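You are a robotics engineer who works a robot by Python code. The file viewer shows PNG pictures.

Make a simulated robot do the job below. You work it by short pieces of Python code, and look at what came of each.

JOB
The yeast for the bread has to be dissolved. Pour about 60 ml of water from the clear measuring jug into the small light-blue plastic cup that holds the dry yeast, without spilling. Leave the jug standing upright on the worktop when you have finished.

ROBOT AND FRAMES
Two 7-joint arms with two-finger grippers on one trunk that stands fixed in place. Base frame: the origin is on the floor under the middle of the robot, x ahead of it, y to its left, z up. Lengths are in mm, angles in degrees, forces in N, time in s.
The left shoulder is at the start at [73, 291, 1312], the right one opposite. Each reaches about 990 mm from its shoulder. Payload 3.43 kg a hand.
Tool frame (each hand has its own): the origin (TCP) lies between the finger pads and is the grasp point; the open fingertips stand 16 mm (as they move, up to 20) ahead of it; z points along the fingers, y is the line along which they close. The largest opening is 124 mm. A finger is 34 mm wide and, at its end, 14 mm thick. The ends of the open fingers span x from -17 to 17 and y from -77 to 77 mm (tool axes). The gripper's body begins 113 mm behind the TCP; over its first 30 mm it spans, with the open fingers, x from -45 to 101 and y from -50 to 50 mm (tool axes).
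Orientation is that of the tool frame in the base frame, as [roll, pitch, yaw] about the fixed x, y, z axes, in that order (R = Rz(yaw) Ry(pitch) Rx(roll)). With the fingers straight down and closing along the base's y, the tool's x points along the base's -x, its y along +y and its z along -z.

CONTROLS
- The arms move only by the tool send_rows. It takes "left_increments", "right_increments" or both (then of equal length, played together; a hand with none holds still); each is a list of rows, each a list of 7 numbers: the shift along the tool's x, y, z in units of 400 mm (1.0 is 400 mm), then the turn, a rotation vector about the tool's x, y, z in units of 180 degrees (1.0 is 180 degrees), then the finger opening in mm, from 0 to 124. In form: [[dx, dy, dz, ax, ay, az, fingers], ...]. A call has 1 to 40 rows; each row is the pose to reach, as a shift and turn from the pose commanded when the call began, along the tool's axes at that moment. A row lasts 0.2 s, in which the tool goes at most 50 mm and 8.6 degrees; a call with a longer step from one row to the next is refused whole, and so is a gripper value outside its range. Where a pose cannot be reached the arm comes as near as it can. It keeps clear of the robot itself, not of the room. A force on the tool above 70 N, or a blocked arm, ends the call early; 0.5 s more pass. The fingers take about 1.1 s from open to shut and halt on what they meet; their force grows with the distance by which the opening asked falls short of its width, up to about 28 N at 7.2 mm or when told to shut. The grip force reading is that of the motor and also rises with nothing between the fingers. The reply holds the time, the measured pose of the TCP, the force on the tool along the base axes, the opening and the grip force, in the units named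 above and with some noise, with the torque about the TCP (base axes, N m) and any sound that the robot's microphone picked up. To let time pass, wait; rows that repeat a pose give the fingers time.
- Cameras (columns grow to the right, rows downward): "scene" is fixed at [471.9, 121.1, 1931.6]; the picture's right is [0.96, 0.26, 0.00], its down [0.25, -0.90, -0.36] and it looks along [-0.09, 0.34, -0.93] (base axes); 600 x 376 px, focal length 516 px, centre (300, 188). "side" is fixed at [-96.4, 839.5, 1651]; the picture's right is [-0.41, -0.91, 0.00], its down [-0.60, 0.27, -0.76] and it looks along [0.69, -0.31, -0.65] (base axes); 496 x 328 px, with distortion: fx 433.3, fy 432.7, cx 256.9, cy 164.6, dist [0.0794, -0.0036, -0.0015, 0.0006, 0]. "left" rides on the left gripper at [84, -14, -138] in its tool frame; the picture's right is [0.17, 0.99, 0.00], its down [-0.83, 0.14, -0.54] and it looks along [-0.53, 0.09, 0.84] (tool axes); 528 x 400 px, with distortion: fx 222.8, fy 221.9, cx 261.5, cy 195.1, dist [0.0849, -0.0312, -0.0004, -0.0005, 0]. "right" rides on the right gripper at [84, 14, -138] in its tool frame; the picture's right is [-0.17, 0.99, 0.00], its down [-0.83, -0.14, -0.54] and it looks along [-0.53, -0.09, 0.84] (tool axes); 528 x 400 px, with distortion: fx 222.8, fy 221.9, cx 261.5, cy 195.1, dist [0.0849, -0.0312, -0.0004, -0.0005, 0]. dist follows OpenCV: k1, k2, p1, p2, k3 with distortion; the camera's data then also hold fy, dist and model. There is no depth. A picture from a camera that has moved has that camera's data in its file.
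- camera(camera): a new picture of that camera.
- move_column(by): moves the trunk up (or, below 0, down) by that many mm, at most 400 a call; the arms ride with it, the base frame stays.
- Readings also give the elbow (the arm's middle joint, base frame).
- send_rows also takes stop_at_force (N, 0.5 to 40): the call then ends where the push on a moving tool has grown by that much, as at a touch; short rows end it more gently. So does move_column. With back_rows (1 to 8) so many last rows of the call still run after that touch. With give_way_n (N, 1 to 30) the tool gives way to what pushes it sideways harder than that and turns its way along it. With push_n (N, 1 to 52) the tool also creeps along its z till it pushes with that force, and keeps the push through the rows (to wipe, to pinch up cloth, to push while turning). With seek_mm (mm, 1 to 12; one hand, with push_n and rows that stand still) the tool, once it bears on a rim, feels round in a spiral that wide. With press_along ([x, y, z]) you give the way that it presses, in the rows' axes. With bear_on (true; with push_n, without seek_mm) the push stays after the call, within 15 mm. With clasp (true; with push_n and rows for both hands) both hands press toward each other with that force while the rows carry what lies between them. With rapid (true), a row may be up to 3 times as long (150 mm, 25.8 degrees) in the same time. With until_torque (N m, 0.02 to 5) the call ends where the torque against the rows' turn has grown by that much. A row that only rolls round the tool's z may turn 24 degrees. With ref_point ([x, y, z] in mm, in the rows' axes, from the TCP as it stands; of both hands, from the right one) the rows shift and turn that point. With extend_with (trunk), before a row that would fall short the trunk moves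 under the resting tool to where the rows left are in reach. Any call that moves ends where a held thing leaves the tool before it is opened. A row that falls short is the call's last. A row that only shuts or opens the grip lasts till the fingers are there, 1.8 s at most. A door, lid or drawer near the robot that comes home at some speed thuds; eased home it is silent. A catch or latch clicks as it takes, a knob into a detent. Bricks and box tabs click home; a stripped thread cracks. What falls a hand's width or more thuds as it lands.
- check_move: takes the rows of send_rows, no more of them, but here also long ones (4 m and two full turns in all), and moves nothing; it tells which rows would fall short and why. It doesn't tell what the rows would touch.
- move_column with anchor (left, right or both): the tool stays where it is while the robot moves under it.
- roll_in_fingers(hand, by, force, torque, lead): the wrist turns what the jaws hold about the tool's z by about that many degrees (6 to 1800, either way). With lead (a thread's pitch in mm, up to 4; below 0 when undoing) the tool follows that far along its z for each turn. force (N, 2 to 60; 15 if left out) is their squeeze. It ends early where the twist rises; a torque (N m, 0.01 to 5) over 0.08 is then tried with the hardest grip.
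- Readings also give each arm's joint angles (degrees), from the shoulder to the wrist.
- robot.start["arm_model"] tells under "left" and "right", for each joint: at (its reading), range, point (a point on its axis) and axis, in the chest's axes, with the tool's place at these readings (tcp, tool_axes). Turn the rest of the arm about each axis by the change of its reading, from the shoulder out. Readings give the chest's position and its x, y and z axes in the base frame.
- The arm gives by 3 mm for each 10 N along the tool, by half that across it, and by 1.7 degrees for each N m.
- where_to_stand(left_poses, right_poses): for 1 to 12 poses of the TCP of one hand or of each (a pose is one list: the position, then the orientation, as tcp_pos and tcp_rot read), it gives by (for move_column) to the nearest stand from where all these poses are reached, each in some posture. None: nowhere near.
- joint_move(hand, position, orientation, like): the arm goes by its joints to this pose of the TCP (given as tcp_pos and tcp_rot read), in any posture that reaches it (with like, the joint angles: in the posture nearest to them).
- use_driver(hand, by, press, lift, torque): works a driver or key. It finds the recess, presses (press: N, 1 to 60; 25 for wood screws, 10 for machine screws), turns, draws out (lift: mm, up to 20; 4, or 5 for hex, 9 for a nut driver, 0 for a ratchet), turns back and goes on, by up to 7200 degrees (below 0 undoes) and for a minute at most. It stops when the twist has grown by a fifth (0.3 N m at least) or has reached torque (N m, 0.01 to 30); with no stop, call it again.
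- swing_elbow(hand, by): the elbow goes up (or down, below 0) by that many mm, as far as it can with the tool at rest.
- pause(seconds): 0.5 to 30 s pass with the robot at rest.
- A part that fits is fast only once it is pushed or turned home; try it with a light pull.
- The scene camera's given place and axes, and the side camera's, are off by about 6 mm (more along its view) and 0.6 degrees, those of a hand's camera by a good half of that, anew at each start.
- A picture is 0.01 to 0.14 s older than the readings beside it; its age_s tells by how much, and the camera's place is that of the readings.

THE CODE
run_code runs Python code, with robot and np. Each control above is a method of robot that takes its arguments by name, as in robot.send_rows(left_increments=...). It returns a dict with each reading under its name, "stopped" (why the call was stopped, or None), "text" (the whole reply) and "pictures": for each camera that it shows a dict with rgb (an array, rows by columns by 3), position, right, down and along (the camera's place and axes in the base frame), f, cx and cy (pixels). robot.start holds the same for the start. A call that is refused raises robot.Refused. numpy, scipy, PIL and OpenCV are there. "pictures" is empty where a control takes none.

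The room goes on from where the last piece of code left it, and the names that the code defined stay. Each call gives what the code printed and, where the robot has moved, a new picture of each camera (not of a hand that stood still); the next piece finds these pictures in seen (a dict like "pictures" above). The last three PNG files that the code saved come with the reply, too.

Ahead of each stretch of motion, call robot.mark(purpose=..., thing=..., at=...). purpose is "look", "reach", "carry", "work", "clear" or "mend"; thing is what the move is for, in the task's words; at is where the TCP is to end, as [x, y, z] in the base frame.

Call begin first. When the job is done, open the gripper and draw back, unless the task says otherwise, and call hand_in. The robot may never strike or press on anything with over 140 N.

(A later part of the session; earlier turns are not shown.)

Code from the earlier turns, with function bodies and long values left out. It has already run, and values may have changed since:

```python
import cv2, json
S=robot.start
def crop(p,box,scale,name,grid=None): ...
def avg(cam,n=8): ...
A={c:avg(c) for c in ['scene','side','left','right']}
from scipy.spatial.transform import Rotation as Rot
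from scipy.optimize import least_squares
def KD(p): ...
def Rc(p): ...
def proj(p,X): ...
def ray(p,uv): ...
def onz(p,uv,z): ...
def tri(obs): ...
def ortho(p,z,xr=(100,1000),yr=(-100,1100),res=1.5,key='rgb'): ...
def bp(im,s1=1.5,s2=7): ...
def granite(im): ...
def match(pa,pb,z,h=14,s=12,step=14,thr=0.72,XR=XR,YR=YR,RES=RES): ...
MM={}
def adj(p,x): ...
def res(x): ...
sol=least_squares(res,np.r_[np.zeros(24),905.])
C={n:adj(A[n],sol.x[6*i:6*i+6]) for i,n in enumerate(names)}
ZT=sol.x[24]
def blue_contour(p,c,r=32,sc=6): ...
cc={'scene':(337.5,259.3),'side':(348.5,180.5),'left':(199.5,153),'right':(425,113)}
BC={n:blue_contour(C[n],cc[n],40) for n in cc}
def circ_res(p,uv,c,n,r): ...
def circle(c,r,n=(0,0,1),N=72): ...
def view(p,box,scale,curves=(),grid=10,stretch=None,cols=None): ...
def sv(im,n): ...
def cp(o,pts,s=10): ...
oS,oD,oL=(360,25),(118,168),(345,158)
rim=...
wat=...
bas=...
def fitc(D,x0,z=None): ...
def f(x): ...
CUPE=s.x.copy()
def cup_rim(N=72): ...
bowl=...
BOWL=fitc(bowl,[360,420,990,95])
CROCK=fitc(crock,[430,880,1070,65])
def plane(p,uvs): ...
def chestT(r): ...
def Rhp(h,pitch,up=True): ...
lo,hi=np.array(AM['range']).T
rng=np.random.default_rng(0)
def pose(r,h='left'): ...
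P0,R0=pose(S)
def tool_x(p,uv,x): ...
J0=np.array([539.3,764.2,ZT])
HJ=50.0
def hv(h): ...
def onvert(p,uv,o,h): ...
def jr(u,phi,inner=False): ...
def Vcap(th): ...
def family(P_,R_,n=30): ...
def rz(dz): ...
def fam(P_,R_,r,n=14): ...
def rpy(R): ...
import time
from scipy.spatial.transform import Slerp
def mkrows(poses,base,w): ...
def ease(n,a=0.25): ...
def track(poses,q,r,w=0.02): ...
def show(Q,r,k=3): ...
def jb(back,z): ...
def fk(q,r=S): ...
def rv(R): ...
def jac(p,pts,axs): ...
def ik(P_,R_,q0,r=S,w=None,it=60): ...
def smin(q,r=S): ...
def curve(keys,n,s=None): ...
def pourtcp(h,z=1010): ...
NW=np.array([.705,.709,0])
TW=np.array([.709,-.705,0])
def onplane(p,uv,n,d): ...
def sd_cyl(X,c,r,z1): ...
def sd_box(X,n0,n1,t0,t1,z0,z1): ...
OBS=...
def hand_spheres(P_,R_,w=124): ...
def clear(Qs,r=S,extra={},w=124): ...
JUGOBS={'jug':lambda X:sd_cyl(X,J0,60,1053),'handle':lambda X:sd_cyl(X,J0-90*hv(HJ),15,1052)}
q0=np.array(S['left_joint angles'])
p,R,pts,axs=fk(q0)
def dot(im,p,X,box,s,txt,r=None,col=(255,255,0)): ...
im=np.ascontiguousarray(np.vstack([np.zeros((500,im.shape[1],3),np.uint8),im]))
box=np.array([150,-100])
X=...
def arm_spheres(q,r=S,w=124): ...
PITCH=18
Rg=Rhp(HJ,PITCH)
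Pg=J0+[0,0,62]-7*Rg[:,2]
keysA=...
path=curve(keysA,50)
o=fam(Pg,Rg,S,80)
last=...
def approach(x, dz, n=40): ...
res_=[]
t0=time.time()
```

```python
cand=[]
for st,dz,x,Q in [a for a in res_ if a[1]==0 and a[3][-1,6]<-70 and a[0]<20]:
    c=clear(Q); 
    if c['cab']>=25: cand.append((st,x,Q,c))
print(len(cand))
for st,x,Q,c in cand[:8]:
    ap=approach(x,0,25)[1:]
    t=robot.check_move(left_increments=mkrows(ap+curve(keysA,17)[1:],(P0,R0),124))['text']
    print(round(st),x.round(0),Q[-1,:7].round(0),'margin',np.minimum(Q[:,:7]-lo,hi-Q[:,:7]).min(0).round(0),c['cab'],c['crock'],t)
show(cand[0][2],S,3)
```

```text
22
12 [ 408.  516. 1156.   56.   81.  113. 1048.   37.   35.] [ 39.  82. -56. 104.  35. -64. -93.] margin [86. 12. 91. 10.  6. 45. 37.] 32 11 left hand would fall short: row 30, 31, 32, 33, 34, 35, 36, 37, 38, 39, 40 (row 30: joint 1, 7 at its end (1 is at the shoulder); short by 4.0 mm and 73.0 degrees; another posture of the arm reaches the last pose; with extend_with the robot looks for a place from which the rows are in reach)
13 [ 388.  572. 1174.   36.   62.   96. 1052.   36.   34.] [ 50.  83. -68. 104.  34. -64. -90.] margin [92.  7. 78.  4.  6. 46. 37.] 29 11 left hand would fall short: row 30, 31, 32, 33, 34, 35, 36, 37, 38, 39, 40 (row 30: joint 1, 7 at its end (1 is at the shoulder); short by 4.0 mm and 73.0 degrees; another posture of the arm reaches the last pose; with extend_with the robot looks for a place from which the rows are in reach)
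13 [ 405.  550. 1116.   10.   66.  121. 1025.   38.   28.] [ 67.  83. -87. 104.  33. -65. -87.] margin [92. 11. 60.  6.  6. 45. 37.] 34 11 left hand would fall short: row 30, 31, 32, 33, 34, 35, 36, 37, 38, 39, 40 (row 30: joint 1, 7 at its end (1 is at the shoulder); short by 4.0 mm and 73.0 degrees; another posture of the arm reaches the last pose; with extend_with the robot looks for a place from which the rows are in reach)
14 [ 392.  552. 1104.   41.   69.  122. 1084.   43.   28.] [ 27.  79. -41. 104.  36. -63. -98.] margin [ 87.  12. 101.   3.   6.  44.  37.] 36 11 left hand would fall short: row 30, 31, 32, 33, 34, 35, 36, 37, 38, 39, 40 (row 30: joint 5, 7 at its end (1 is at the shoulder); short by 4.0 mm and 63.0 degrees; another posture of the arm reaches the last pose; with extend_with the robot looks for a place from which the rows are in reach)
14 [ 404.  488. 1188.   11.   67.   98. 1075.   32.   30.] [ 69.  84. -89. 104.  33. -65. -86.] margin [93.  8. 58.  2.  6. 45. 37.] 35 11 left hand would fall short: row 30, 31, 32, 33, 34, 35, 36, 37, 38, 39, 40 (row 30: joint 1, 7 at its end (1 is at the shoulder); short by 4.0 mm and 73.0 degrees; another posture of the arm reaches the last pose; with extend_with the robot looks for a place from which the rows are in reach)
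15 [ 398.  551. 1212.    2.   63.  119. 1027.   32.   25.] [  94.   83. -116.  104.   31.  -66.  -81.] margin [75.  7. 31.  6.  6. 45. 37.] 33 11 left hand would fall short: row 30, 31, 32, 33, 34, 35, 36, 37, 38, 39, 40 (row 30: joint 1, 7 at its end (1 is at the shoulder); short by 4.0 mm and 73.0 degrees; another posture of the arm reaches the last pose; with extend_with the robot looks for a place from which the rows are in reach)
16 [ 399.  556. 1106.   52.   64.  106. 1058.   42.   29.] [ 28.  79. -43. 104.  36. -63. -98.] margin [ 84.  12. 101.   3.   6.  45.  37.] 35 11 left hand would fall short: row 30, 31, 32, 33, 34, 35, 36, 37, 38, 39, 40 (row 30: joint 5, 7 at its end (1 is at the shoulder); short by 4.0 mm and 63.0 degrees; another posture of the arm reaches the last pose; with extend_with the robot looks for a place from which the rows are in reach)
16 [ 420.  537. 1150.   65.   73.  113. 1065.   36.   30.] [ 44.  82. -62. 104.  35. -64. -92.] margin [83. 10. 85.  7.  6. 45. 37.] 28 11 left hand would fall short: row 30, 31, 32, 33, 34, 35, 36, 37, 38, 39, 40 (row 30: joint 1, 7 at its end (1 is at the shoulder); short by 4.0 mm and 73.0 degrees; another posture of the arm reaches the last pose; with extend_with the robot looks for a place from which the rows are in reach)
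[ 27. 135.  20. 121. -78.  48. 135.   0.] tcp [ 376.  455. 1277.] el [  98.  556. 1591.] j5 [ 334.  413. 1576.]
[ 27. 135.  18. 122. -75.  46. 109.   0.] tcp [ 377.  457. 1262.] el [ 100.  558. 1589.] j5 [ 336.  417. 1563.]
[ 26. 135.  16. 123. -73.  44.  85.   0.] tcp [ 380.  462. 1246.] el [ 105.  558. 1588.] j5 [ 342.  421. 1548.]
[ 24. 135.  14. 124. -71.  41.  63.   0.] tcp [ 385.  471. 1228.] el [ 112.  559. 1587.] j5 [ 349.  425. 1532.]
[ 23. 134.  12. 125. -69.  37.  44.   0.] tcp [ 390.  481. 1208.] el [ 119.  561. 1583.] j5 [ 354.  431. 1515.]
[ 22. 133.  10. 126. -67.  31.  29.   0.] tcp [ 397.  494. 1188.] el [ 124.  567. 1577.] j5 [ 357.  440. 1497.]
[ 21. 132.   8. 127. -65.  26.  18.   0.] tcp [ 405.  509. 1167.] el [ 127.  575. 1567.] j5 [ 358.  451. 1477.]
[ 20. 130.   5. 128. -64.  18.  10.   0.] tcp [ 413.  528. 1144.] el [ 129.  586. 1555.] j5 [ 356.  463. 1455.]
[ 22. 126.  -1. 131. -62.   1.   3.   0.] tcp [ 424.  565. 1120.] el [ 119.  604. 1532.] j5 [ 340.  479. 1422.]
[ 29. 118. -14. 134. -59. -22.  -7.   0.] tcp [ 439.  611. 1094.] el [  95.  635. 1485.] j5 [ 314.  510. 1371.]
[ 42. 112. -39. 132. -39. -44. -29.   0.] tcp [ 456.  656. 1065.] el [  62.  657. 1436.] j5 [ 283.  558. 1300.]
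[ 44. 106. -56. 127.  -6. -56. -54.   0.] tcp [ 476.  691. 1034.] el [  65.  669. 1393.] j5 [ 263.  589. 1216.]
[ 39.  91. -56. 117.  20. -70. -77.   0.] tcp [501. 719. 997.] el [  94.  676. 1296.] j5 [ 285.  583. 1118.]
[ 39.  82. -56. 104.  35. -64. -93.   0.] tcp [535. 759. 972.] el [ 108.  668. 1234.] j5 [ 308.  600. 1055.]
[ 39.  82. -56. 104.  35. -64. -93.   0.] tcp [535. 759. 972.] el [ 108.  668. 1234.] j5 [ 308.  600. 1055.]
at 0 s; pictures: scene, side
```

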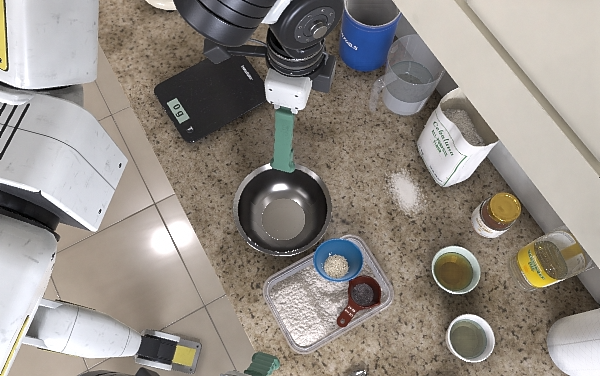

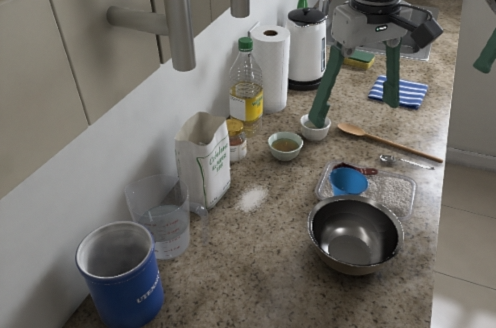

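```python
def mkrows(poses,base,w):
    Pb,Rb=base; ws=np.broadcast_to(w,(len(poses),)); rows=[]; last=np.zeros(3)
    for (P_,R_),wi in zip(poses,ws):
        v=Rot.from_matrix(Rb.T@R_).as_rotvec()/np.pi; n=np.linalg.norm(v)
        if n>.3:
            v2=v-2*v/n
            if np.linalg.norm(v2-last)<np.linalg.norm(v-last): v=v2
        last=v; rows.append([float(a) for a in np.r_[Rb.T@(P_-Pb)/400,v,wi]])
    return rows
for st,x,Q,c in cand[:8]:
    ap=approach(x,0,25)[1:]
    rows=mkrows(ap+curve(keysA,17)[1:],(P0,R0),124)
    try: t=robot.check_move(left_increments=rows)['text']
    except robot.Refused as e: t=str(e)
    print(round(st),x.round(0),t)
print(np.linalg.norm(np.array(rows)[:,3:6],axis=1))
```

```text
12 [ 408.  516. 1156.   56.   81.  113. 1048.   37.   35.] every row is in reach
13 [ 388.  572. 1174.   36.   62.   96. 1052.   36.   34.] every row is in reach
13 [ 405.  550. 1116.   10.   66.  121. 1025.   38.   28.] every row is in reach
14 [ 392.  552. 1104.   41.   69.  122. 1084.   43.   28.] every row is in reach
14 [ 404.  488. 1188.   11.   67.   98. 1075.   32.   30.] every row is in reach
15 [ 398.  551. 1212.    2.   63.  119. 1027.   32.   25.] left hand would fall short: row 37 (row 37: joint 5, 7 at its end (1 is at the shoulder); short by 7.0 mm and 5.0 degrees; another posture of the arm reaches the last pose; with extend_with the robot looks for a place from which the rows are in reach)
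16 [ 399.  556. 1106.   52.   64.  106. 1058.   42.   29.] every row is in reach
16 [ 420.  537. 1150.   65.   73.  113. 1065.   36.   30.] every row is in reach
[0.07 0.14 0.21 0.27 0.33 0.39 0.44 0.49 0.53 0.58 0.61 0.65 0.68 0.71 0.75 0.78 0.8  0.82 0.83 0.82 0.8  0.78 0.78 0.78 0.78 0.82 0.87 0.92 0.97 1.03 1.09
 1.14 1.2  1.26 1.32 1.38 1.45 1.51 1.53 1.55]
at 0 s; pictures: scene, side
```

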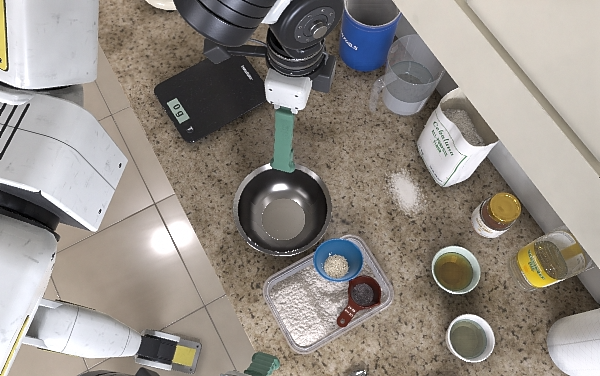

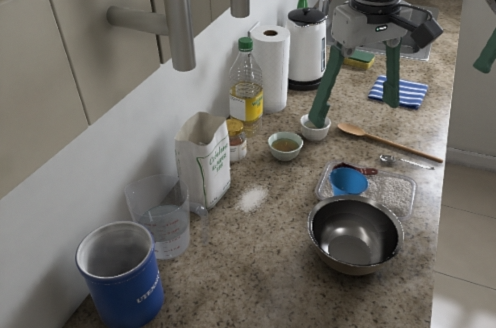

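```python
def retime(dense,n,a=.25,wr=3.0):
    Pd=np.array([d[0] for d in dense]); Rd=Rot.from_matrix([d[1] for d in dense])
    ds=np.hypot(np.linalg.norm(np.diff(Pd,axis=0),axis=1),wr*np.degrees((Rd[:-1].inv()*Rd[1:]).magnitude()))+1e-9
    s=np.r_[0,np.cumsum(ds)]; s/=s[-1]; u=np.clip(ease(n,a),0,1); Rs=Slerp(s,Rd)(u).as_matrix()
    return [(np.array([np.interp(ui,s,Pd[:,k]) for k in range(3)]),Rs[i]) for i,ui in enumerate(u)]
def steps(ps,base):
    a=[base]+ps
    return max(np.linalg.norm(a[i+1][0]-a[i][0]) for i in range(len(ps))),max(np.degrees(np.linalg.norm(rv(a[i][1].T@a[i+1][1]))) for i in range(len(ps)))
CMD=(P0.copy(),R0.copy()); LOG=[]
def go(ps,w,quiet=False,**kw):
    global CMD,LAST
    r=robot.send_rows(left_increments=mkrows(ps,CMD,w),**kw); LAST=r; LOG.append(r)
    CMD=ps[-1] if not r['stopped'] else pose(r)
    Pm,Rm=pose(r)
    if not quiet:
        print('\n'.join(l for l in r['text'].split('\n') if not l.startswith('right')))
        print('stopped',r['stopped'],'pos err',Pm-ps[-1][0],'rot err',np.degrees(rv(Rm@ps[-1][1].T)))
    return r
PRE=jb(95,1030)
K1=[[*P0,180,90],[404,518,1150,54,78],[*jb(135,1062)+[0,0,0],40,38],[*PRE,46,28]]
ps=retime(curve(K1,200),32)
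Q=track(ps,q0,S); print(steps(ps,CMD),clear(Q,S,JUGOBS),Q[:,7].max(),abs(np.diff(Q[:,:7],axis=0)).max(0),Q[-1])
rest=curve([[*PRE,46,28],[*jb(45,988),50,21],[*Pg,50,18]],5)[1:]+curve(keysA,17)[1:]
t=robot.check_move(left_increments=mkrows(ps[1::2]+rest,CMD,124))['text']; print(t)
t2=robot.check_move(left_increments=mkrows(ps,CMD,124))['text']; print(t2)
c=clear(Q,S,JUGOBS)
if t.startswith('every') and t2.startswith('every') and min(c.values())>15 and steps(ps,CMD)[1]<8.5:
    robot.mark(purpose='reach',thing='clear measuring jug',at=[float(a) for a in Pg])
    r=go(ps,124)
```

```text
(np.float64(21.256861314548484), np.float64(8.581755184145885)) {'top': 103, 'wall': 149, 'cab': 33, 'bag': 37, 'crock': 43, 'bowl': 94, 'scale': 168, 'cup': 166, 'jar': 216, 'knobs': 56, 'jug': 34, 'handle': 39} 0.09037595808023259 [ 4.65  3.38  9.4   1.91 11.25  9.06  9.47] [ 38.5  100.17 -45.65 126.43 -19.02 -66.95 -43.32   0.  ]
every row is in reach
every row is in reach
at 0 s; pictures: scene, side
```

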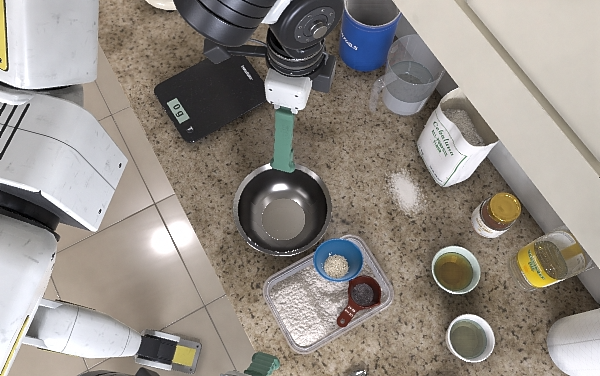

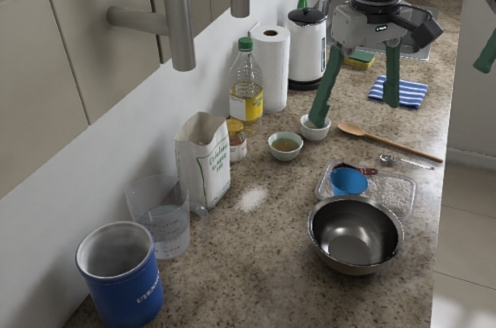

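```python
ps=retime(curve(K1,200),35); print(steps(ps,CMD))
t2=robot.check_move(left_increments=mkrows(ps,CMD,124))['text']; print(t2)
if t2.startswith('every'):
    robot.mark(purpose='reach',thing='clear measuring jug',at=[float(a) for a in Pg])
    r=go(ps,124)
```

```text
(np.float64(19.467887098044635), np.float64(7.86611452246188))
every row is in reach
time_s: 7.3
left_tcp_pos: [479.1, 692.6, 1028.5]
left_tcp_rot: [-179.9, -61.8, 45.9]
left_ft_force: [0.1, 0.8, -1.0]
left_wrist_torque: [-0.02, 0.03, 0.01]
left_width: 124.1
left_gripper_force: 0.1
left_joint angles: [35.4, 100.5, -43.3, 126.1, -18.5, -66.9, -42.9]
left_elbow: [87.3, 673.5, 1360.8]
left joints allow a turn about the tool's z of: [180.0, -220.0]
trunk travel left (down, up): [-467.0, 124.0]
chest position: [54.3, 0.3, 1320.4]
chest axes: [[0.898, 0.0, -0.44], [0.0, 1.0, 0.0], [0.44, 0.0001, 0.898]]
stopped None pos err [ 0.86  1.17 -1.5 ] rot err [-0.11  0.17 -0.01]
at 7 s; pictures: scene, left, side
```

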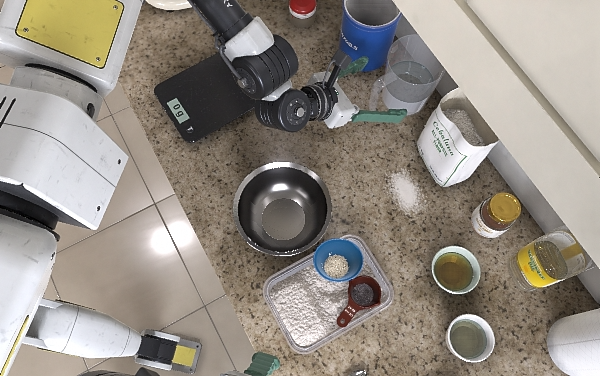

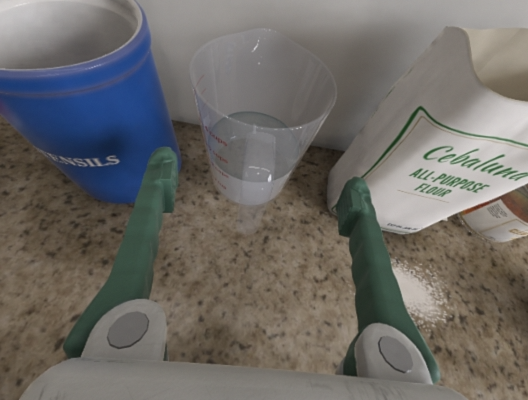

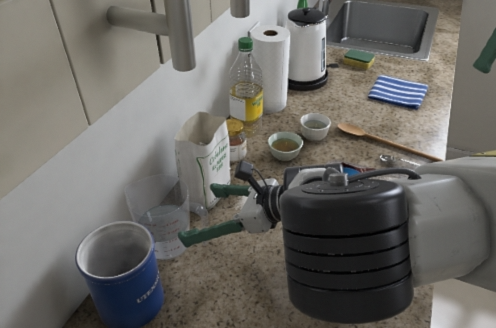

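```python
A['left2']=avg('left',8)
def adjm(p,x):
    M=Rc(p); return adj(p,np.r_[M.T@x[:3],M.T@x[3:6]])
x_old=sol.x.copy(); ML=Rc(A['left']); x_old[12:15]=ML@sol.x[12:15]; x_old[15:18]=ML@sol.x[15:18]
C['left2']=adjm(A['left2'],x_old[12:18])
for a in ['scene','side','left']:
    m=match(C[a],C['left2'],ZT); MM[a,'left2']=m; d=np.array([x[3] for x in m]); print(a,len(m),np.median(d,0),d.std(0))
def cams(x):
    return {'scene':adj(A['scene'],x[0:6]),'side':adj(A['side'],x[6:12]),'left':adj(adjm(A['left'],x[12:18]),x[25:31]),'right':adj(A['right'],x[18:24]),'left2':adj(adjm(A['left2'],x[12:18]),x[31:37])}
def res(x):
    Cc=cams(x); z=x[24]; r=[]
    for (a,b),m in MM.items():
        ua=np.array([t[0] for t in m]); ub=np.array([t[1] for t in m])
        e=((onz(Cc[a],ua,z)-onz(Cc[b],ub,z))[:,:2]/0.5).ravel()
        r.append(np.sign(e)*np.sqrt(np.log1p(e*e)))
    for i in range(4):
        s=1 if i<2 else .55
        r.append(x[6*i:6*i+3]/(4*s)); r.append(x[6*i+3:6*i+6]/(.35*s))
    for i in (25,31): r.append(x[i:i+3]/.4); r.append(x[i+3:i+6]/.05)
    return np.concatenate(r)
sol2=least_squares(res,np.r_[x_old,np.zeros(12)]); XB=sol2.x
print(XB[:24].reshape(4,6),XB[24],XB[25:]); print(np.sqrt(np.diag(np.linalg.inv(sol2.jac.T@sol2.jac)))[:25])
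C=cams(XB); ZT=XB[24]
JR=fitc(rim,[540,780,1060,60]); JW=fitc(wat,[540,780,970,55]); JB=fitc(bas,[540,780,910,50])
sv(view(C['left2'],(175,20,355,245),5,[circle(JR[:3],JR[3]),circle(JW[:3],JW[3]),circle(JB[:3],JB[3])],stretch=(40,170)),'a.png')
sv(view(C['left2'],(175,20,355,245),5,stretch=(50,160)),'b.png')
```

```text
scene 65 [0.49 0.45 0.  ] [0.64 0.34 0.  ]
side 69 [0.49 0.49 0.  ] [0.65 0.54 0.  ]
left 77 [0.42 0.43 0.  ] [0.7  0.35 0.  ]
[[ 4.21 -2.49 -8.34 -0.17 -0.18  0.4 ]
 [-1.3  -1.37 -0.08 -0.61 -0.36  0.15]
 [ 1.28  0.24 -0.09  0.28 -0.27 -0.11]
 [-0.32  1.54  3.07 -0.07  0.21 -0.23]] 909.0474309112275 [-0.04  0.01  0.02 -0.04  0.03  0.04  0.02 -0.03 -0.03  0.01  0.03 -0.04]
[1.29 1.04 1.46 0.04 0.05 0.07 1.08 0.96 1.27 0.02 0.02 0.06 0.4  0.37 1.41 0.05 0.04 0.07 0.94 0.86 1.22 0.03 0.03 0.07 1.48]
[ 539.09  764.06 1054.2    59.64] [ 0.5  0.5  0.3 -0.2 -0.  -0.2 -0.6 -0.7 -0.1  0.4  0.1 -0.7  0.2  0.4 -0.6  0.4  0.5 -0.  -0.1 -0.3  0.2  0.6 -0.1 -0.6 -0.1 -0.   0.  -0.2  0.6  0.8 -0.6
  0.2  0.8  0.1 -0.3 -0.  -0.  -1. ]
[538.81 763.79 973.5   51.9 ] [-0.1 -0.4  0.  -0.1  0.1  1.   0.6 -0.2 -0.9 -0.5  0.4  0.8 -1.2 -0.4 -1.4 -1.5 -0.4  0.7  0.3  1.9  1.  -0.2 -0.1 -0.2  0.  -0.7 -1.5  0.4  0.8  2.1  1.3
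 -0.6]
[538.31 762.97 913.47  48.92] [-2.  -0.6  0.6 -0.1  0.  -0.1  0.   0.9  1.8  1.1  0.7 -0.2 -0.4 -1.3 -1.  -0.6  0.8]
at 7 s; pictures: a.png, b.png
```

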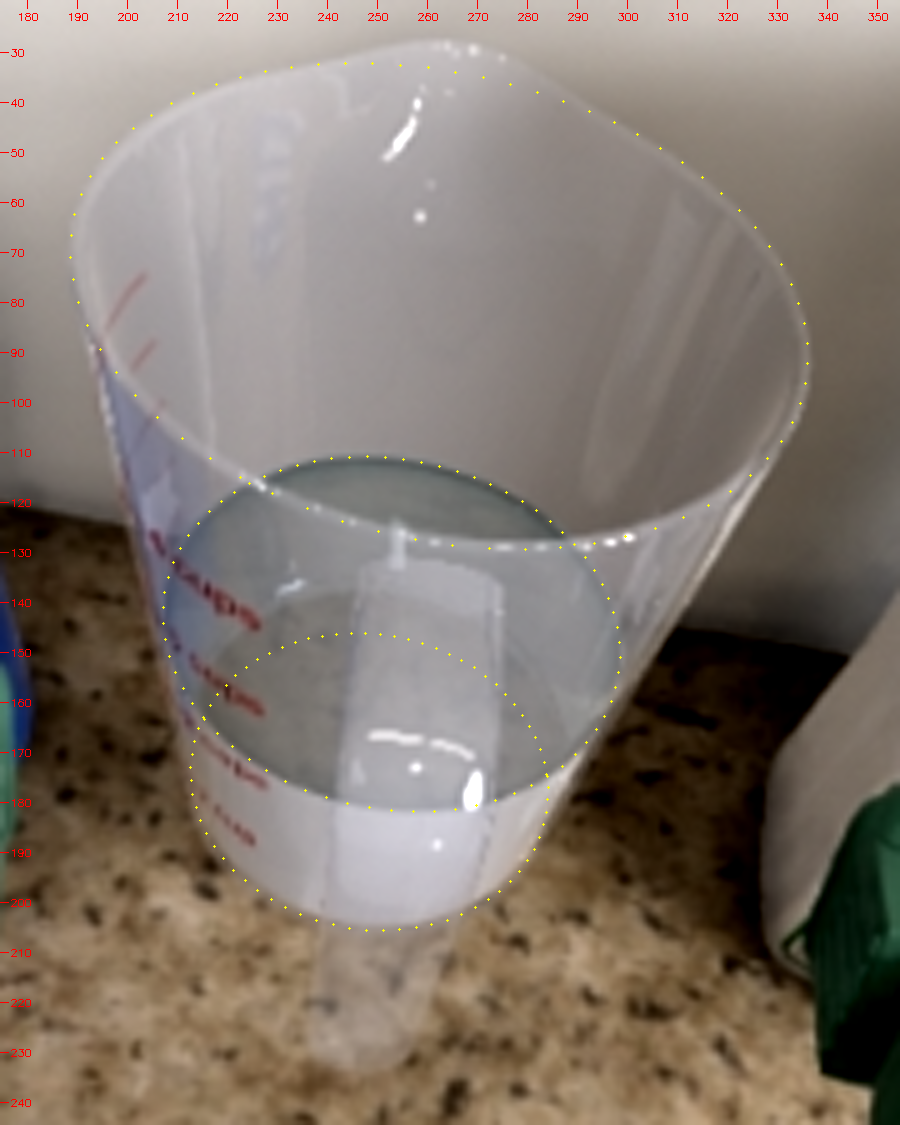

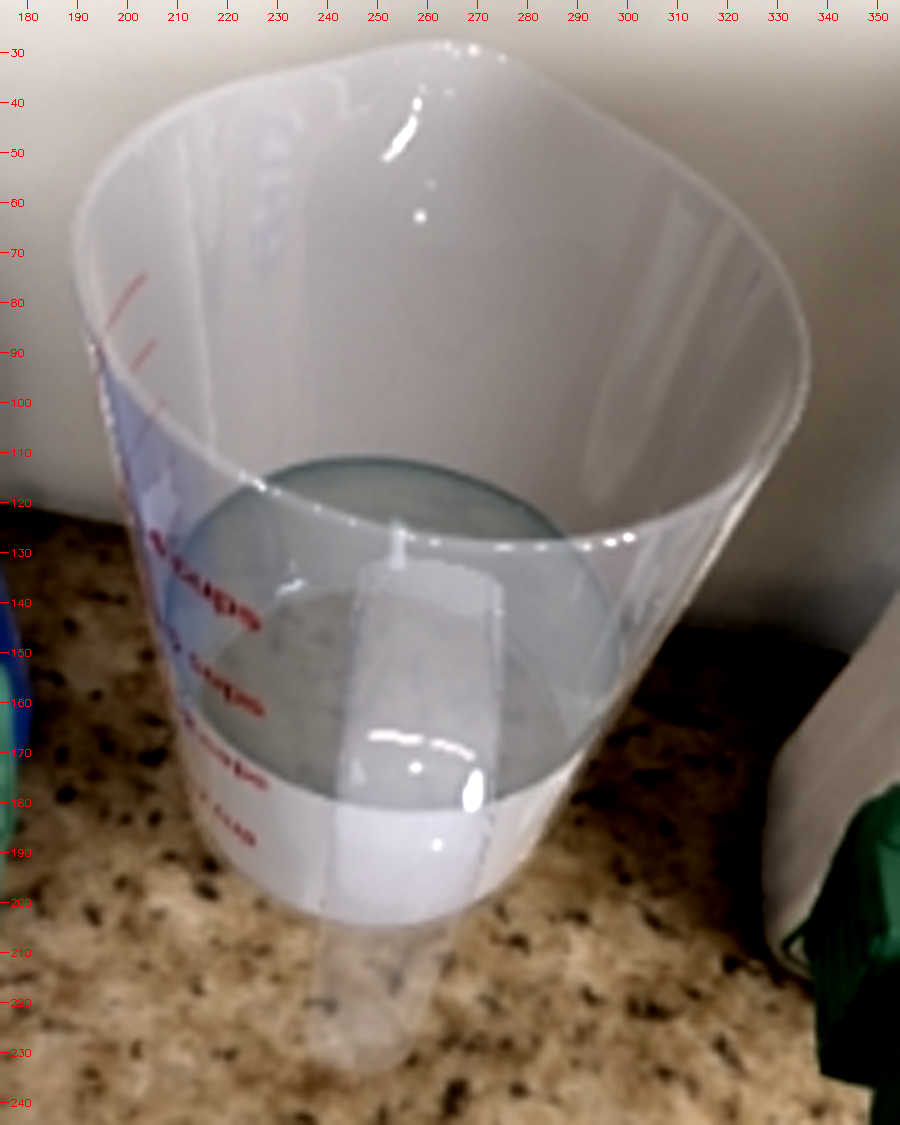

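```python
J0=np.array([539.0,763.9,ZT]); o2=(175,20)
X=onz(C['left2'],cp(o2,[(300,66),(380,47),(430,39),(465,41),(500,52),(560,90),(640,140)],5),JR[2])-JR[:3]
print(np.hypot(X[:,0],X[:,1]),np.degrees(np.arctan2(X[:,1],X[:,0])))
for uv,z in [((430,565),1046),((420,760),1043),((365,1055),936)]:
    X=onz(C['left2'],cp(o2,uv,5),z)[0]-J0; print('handle',np.hypot(*X[:2]),np.degrees(np.arctan2(-X[1],-X[0])))
print('handle end',tri([(C['side'],cp(oD,(870,765))),(C['left2'],cp(o2,(365,1055),5)),(C['scene'],cp(oS,(125,860)))]))
# nominal mount from simultaneous readings
def mount(r,pic):
    Pm,Rm=pose(r); return Rm.T@(pic['position']-Pm),Rm.T@Rc(pic).T
m0=mount(S,S['pictures']['left']); print(m0[0]); 
if 'left' in LAST['pictures']: print(mount(LAST,LAST['pictures']['left'])[0])
def toolpose(pic):
    Rm=Rc(pic).T@m0[1].T; return pic['position']-Rm@np.array([84,-14,-138.]),Rm
for k,cm in (('left',(P0,R0)),('left2',CMD)):
    Pt,Rt=toolpose(A[k]); print(k,Pt-cm[0],np.degrees(rv(Rt@cm[1].T)))
Pt,Rt=toolpose(A['left2'])
def tool_x2(p,uv,x):
    v=ray(p,uv)@Rt; o=(p['position']-Pt)@Rt; return o+v*((x-o[0])/v[:,0])[:,None]
print('pivots',tool_x2(C['left2'],cp((40,130),[(265,600),(1062,672)],3),13))
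print('pad rear',tool_x2(C['left2'],[(339,234),(172,212)],-12),'pad front',tool_x2(C['left2'],[(350,186),(171.5,160)],12))
print(LAST['pictures'].keys())
```

```text
[59.81 65.18 69.57 70.87 69.65 62.77 58.5 ] [78.35 62.69 54.13 48.62 43.01 31.58 13.86]
handle 55.42106691949902 47.79357797634156
handle 88.36424345940507 48.30730955519873
handle 91.66049091603296 49.71344528596689
handle end (array([479.81, 695.17, 934.43]), [array([ 0.4, -0. ]), array([-0.7, -0.4]), array([0.3, 0.1])])
[  82.13  -14.6  -137.37]
left [ 1.88 -0.59 -0.62] [0. 0. 0.]
left2 [ 0.46 -1.16 -2.83] [-0.11  0.06  0.07]
pivots [[  13.    -38.49 -104.07]
 [  13.     39.52 -104.16]]
pad rear [[-12.    57.01 -20.96]
 [-12.   -56.08 -20.62]] pad front [[ 12.    65.18   6.88]
 [ 12.   -63.98   5.75]]
dict_keys([])
at 7 s; pictures: none, as the robot has not moved
```

```python
HJ=48.7
CMD=(Pt+0.5*Rt[:,1]+[0,0,.7],CMD[1])
Rg=Rhp(HJ,PITCH); Pg=J0+[0,0,61]-8*Rg[:,2]
ps=retime(curve([[*CMD[0],46,28],[*jb(48,990),HJ,21],[*Pg,HJ,PITCH]],100),12,a=.35)
Q=track(ps,np.array(LAST['left_joint angles']),LAST); print(Pg,steps(ps,CMD),clear(Q,LAST),Q[-1])
t2=robot.check_move(left_increments=mkrows(ps,CMD,124))['text']; print(t2)
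if t2.startswith('every'):
    robot.mark(purpose='reach',thing='clear measuring jug',at=[float(a) for a in Pg])
    r=go(ps,124)
```

```text
[533.98 758.18 972.52] (np.float64(11.91936298191757), np.float64(1.4815336193296917)) {'top': 44, 'wall': 60, 'cab': 139, 'bag': 26, 'crock': 11, 'bowl': 41, 'scale': 79, 'cup': 176, 'jar': 211, 'knobs': 132} [ 25.36  80.   -40.55 104.21  35.78 -61.4  -97.14   0.01]
every row is in reach
time_s: 10.0
left_tcp_pos: [534.2, 760.1, 974.6]
left_tcp_rot: [-179.5, -71.8, 48.4]
left_ft_force: [-0.6, -0.1, 0.4]
left_wrist_torque: [0.01, -0.02, -0.01]
left_width: 124.1
left_gripper_force: 0.0
left_joint angles: [25.6, 80.6, -40.6, 104.2, 34.4, -61.6, -95.7]
left_elbow: [97.7, 665.2, 1230.4]
left joints allow a turn about the tool's z of: [80.0, -320.0]
trunk travel left (down, up): [-467.0, 124.0]
chest position: [54.3, 0.2, 1320.4]
chest axes: [[0.898, 0.0, -0.44], [0.0, 1.0, 0.0], [0.44, 0.0, 0.898]]
stopped None pos err [0.22 1.92 2.08] rot err [-0.05  0.25  0.18]
at 10 s; pictures: scene, left, side
```

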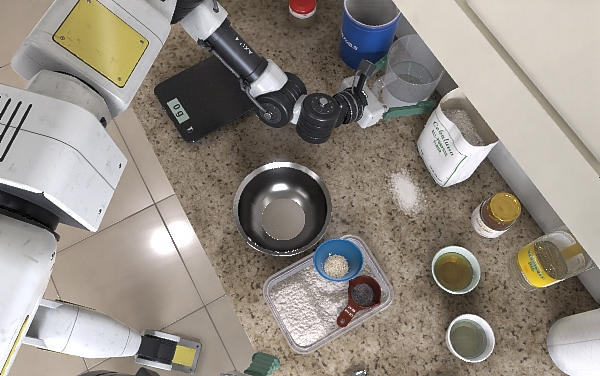

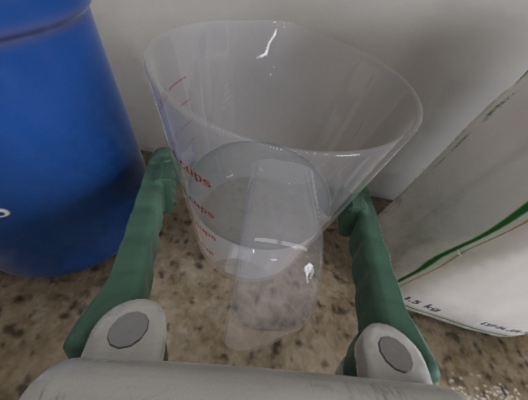

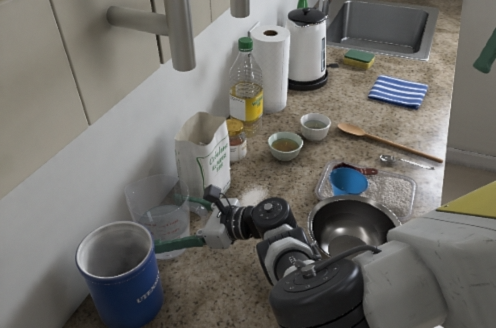

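```python
A['left3']=avg('left',6); C['left3']=adjm(A['left3'],XB[12:18])
Pt,Rt=toolpose(A['left3']); print(Pt-CMD[0],np.degrees(rv(Rt@CMD[1].T)),'jug in tool',(J0+[0,0,61]-Pt)@Rt)
sv(view(C['left3'],(120,5,440,370),3,[circle(JR[:3],JR[3]),circle(JW[:3],JW[3]),circle(JB[:3],JB[3])],grid=20,stretch=(20,160)),'a.png')
```

```text
[0.84 1.4  0.95] [-0.11  0.18  0.41] jug in tool [-1.38  0.34  6.77]
at 10 s; pictures: a.png
```

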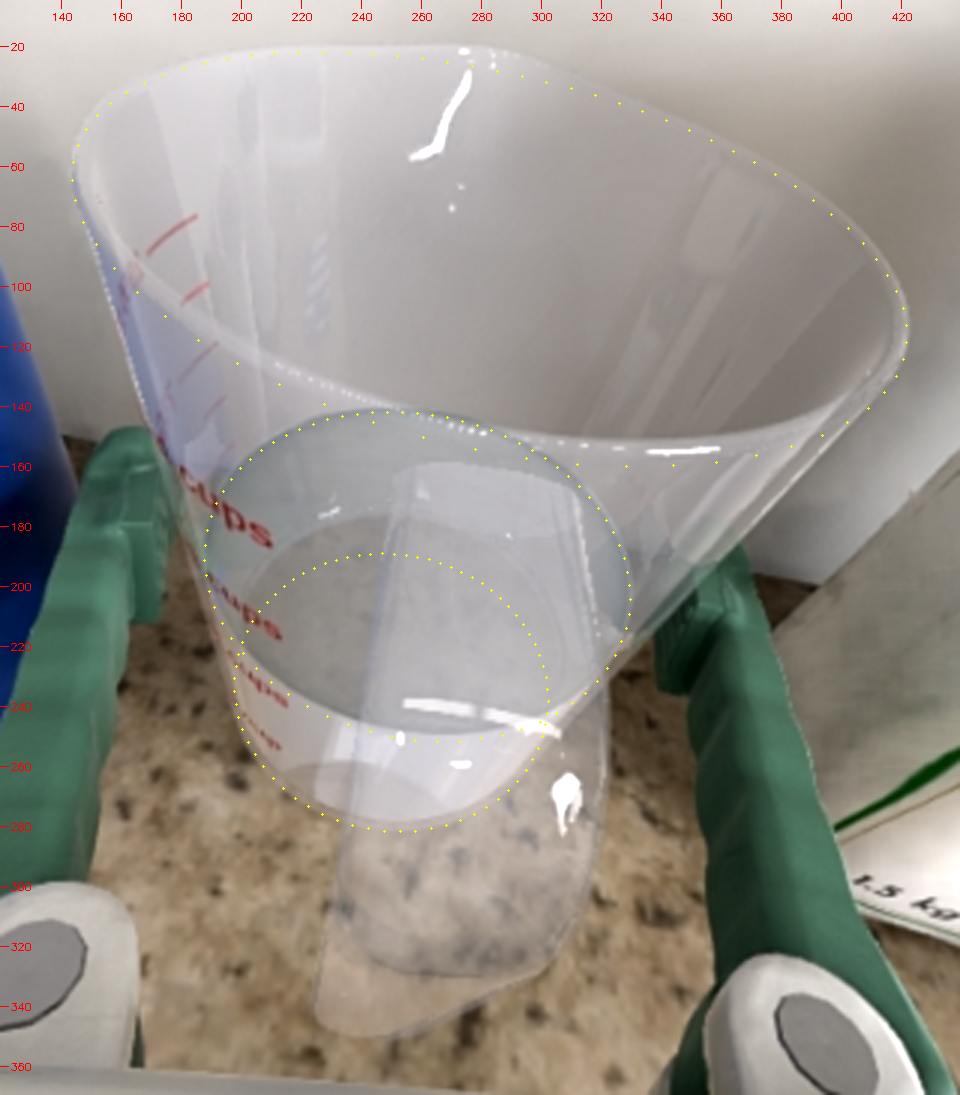

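```python
WG=92
robot.mark(purpose='reach',thing='clear measuring jug',at=[float(a) for a in Pg])
r=go([CMD]*3,[110,WG,WG])
```

```text
time_s: 10.9
left_tcp_pos: [534.2, 759.9, 974.6]
left_tcp_rot: [-179.6, -72.1, 48.5]
left_ft_force: [-0.2, 0.8, 0.0]
left_mean force: [-0.14, 0.14, 0.47]
left_wrist_torque: [0.11, -0.02, 0.01]
left_width: 113.4
left_gripper_force: 26.3
left_joint angles: [25.8, 80.3, -40.9, 104.2, 35.4, -61.7, -96.7]
left_elbow: [95.4, 667.8, 1228.6]
left joints allow a turn about the tool's z of: [80.0, -320.0]
trunk travel left (down, up): [-467.0, 124.0]
chest position: [54.2, 0.4, 1320.4]
chest axes: [[0.898, -0.0001, -0.4399], [0.0, 1.0, -0.0002], [0.4399, 0.0002, 0.898]]
stopped None pos err [0.22 1.72 2.08] rot err [0.16 0.03 0.18]
at 11 s; pictures: scene, left, side
```

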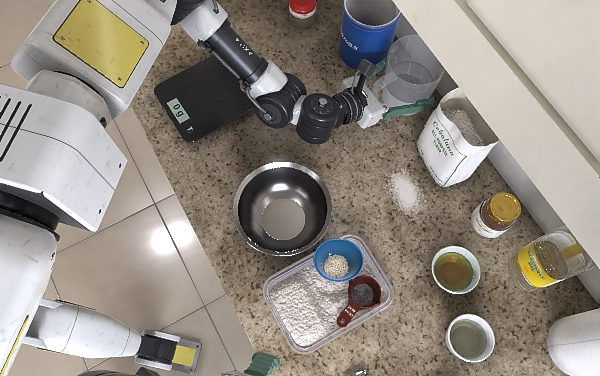

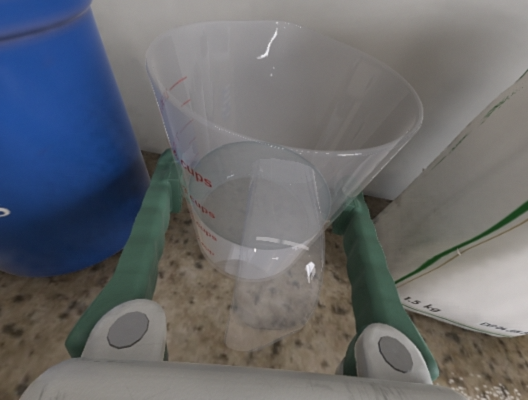

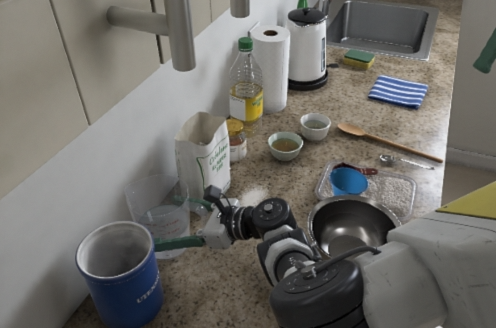

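```python
A['left4']=avg('left',4)
ps=retime(curve([[*Pg,HJ,18],[*jb(16,989),HJ,18],[*jb(48,1003),46,18.5]],100),8,a=.4)
Q=track(ps,np.array(LAST['left_joint angles']),LAST); print(steps(ps,CMD),clear(Q,LAST,w=113),Q[-1])
robot.mark(purpose='carry',thing='clear measuring jug',at=[510.,475.,1030.])
r=go(ps,WG)
```

```text
(np.float64(9.640526453750274), np.float64(0.8553131457389749)) {'top': 47, 'wall': 61, 'cab': 207, 'bag': 33, 'crock': 17, 'bowl': 44, 'scale': 81, 'cup': 179, 'jar': 216, 'knobs': 207} [ 21.39  88.36 -43.19 114.54  42.45 -64.52 -96.7    0.02]
time_s: 12.9
left_tcp_pos: [507.3, 730.7, 1004.0]
left_tcp_rot: [-179.9, -71.5, 46.1]
left_ft_force: [-0.3, -0.6, -6.1]
left_wrist_torque: [-0.04, 0.05, -0.01]
left_width: 113.4
left_gripper_force: 26.1
left_joint angles: [21.2, 88.6, -42.9, 114.5, 42.0, -64.8, -96.2]
left_elbow: [92.9, 675.4, 1279.3]
left joints allow a turn about the tool's z of: [80.0, -350.0]
trunk travel left (down, up): [-467.0, 124.0]
chest position: [54.8, 0.0, 1322.2]
chest axes: [[0.8978, -0.0002, -0.4403], [0.0, 1.0, -0.0005], [0.4403, 0.0004, 0.8978]]
stopped None pos err [-0.02  2.86  1.  ] rot err [0.02 0.02 0.19]
at 13 s; pictures: scene, left, side
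```

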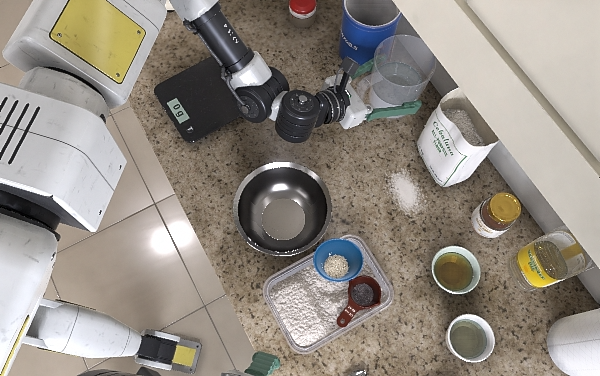

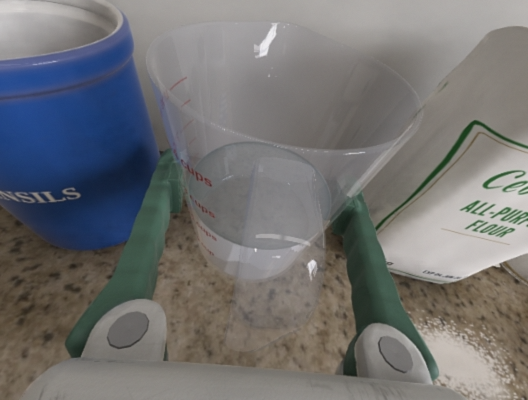

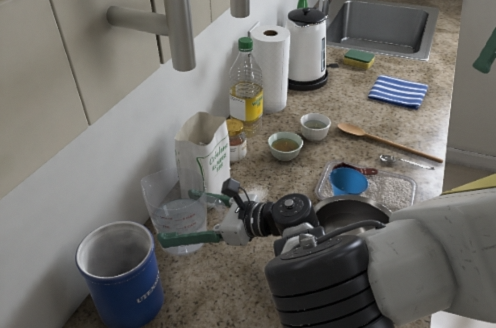

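```python
def f(x):
    r=[]
    for k in BC:
        X=onz(C[k],BC[k],x[2])[:,:2]-x[:2]
        c,s_=np.cos(x[5]),np.sin(x[5]); u=X@[c,s_]; v=X@[-s_,c]
        r.append((np.hypot(u/x[3],v/x[4])-1)*43)
    return np.concatenate(r)
CUPE=least_squares(f,CUPE,loss='cauchy',f_scale=.5).x; print(CUPE); BOWL=fitc(bowl,[360,420,990,95])
print('yeast',tri([(C['scene'],(335.7,265.7)),(C['left'],(206,144.5))]))
def cup_ring(z,rm,N=72):
    X=cup_rim(N)-CUPE[:3]; X*=rm/np.sqrt(CUPE[3]*CUPE[4]); return X+[CUPE[0],CUPE[1],z]
def chan(p,ch):
    q=dict(p); q['rgbf']=np.repeat(p['rgbf'][...,ch:ch+1],3,2); return q
bx={k:(int(cc[k][0]-35),int(cc[k][1]-35),int(cc[k][0]-35)+70,int(cc[k][1]-35)+70) for k in cc}
ims=[view(chan(C[k],1),bx[k],8,stretch=(40,170)) for k in cc]
sv(np.vstack([np.hstack(ims[:2]),np.hstack(ims[2:])]),'a.png')
ims=[view(C[k],bx[k],8,[cup_rim(),cup_ring(925,28),cup_ring(950,35)],cols=[(255,255,0),(255,0,0),(0,255,0)]) for k in cc]
sv(np.vstack([np.hstack(ims[:2]),np.hstack(ims[2:])]),'b.png')
```

```text
[487.57 345.03 982.23  46.33  41.64   0.28]
[359.08 414.53 986.06  94.87] [-1.7 -0.6  1.3  0.2 -0.1 -2.4 -0.3  0.1  0.5  0.4  0.6 -1.2  1.5  1.2 -1.8  1.1  0.9 -0.8 -0.5]
yeast (array([487.  , 345.06, 925.86]), [array([-0.2,  0.1]), array([0.1, 0.2])])
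at 13 s; pictures: a.png, b.png
```

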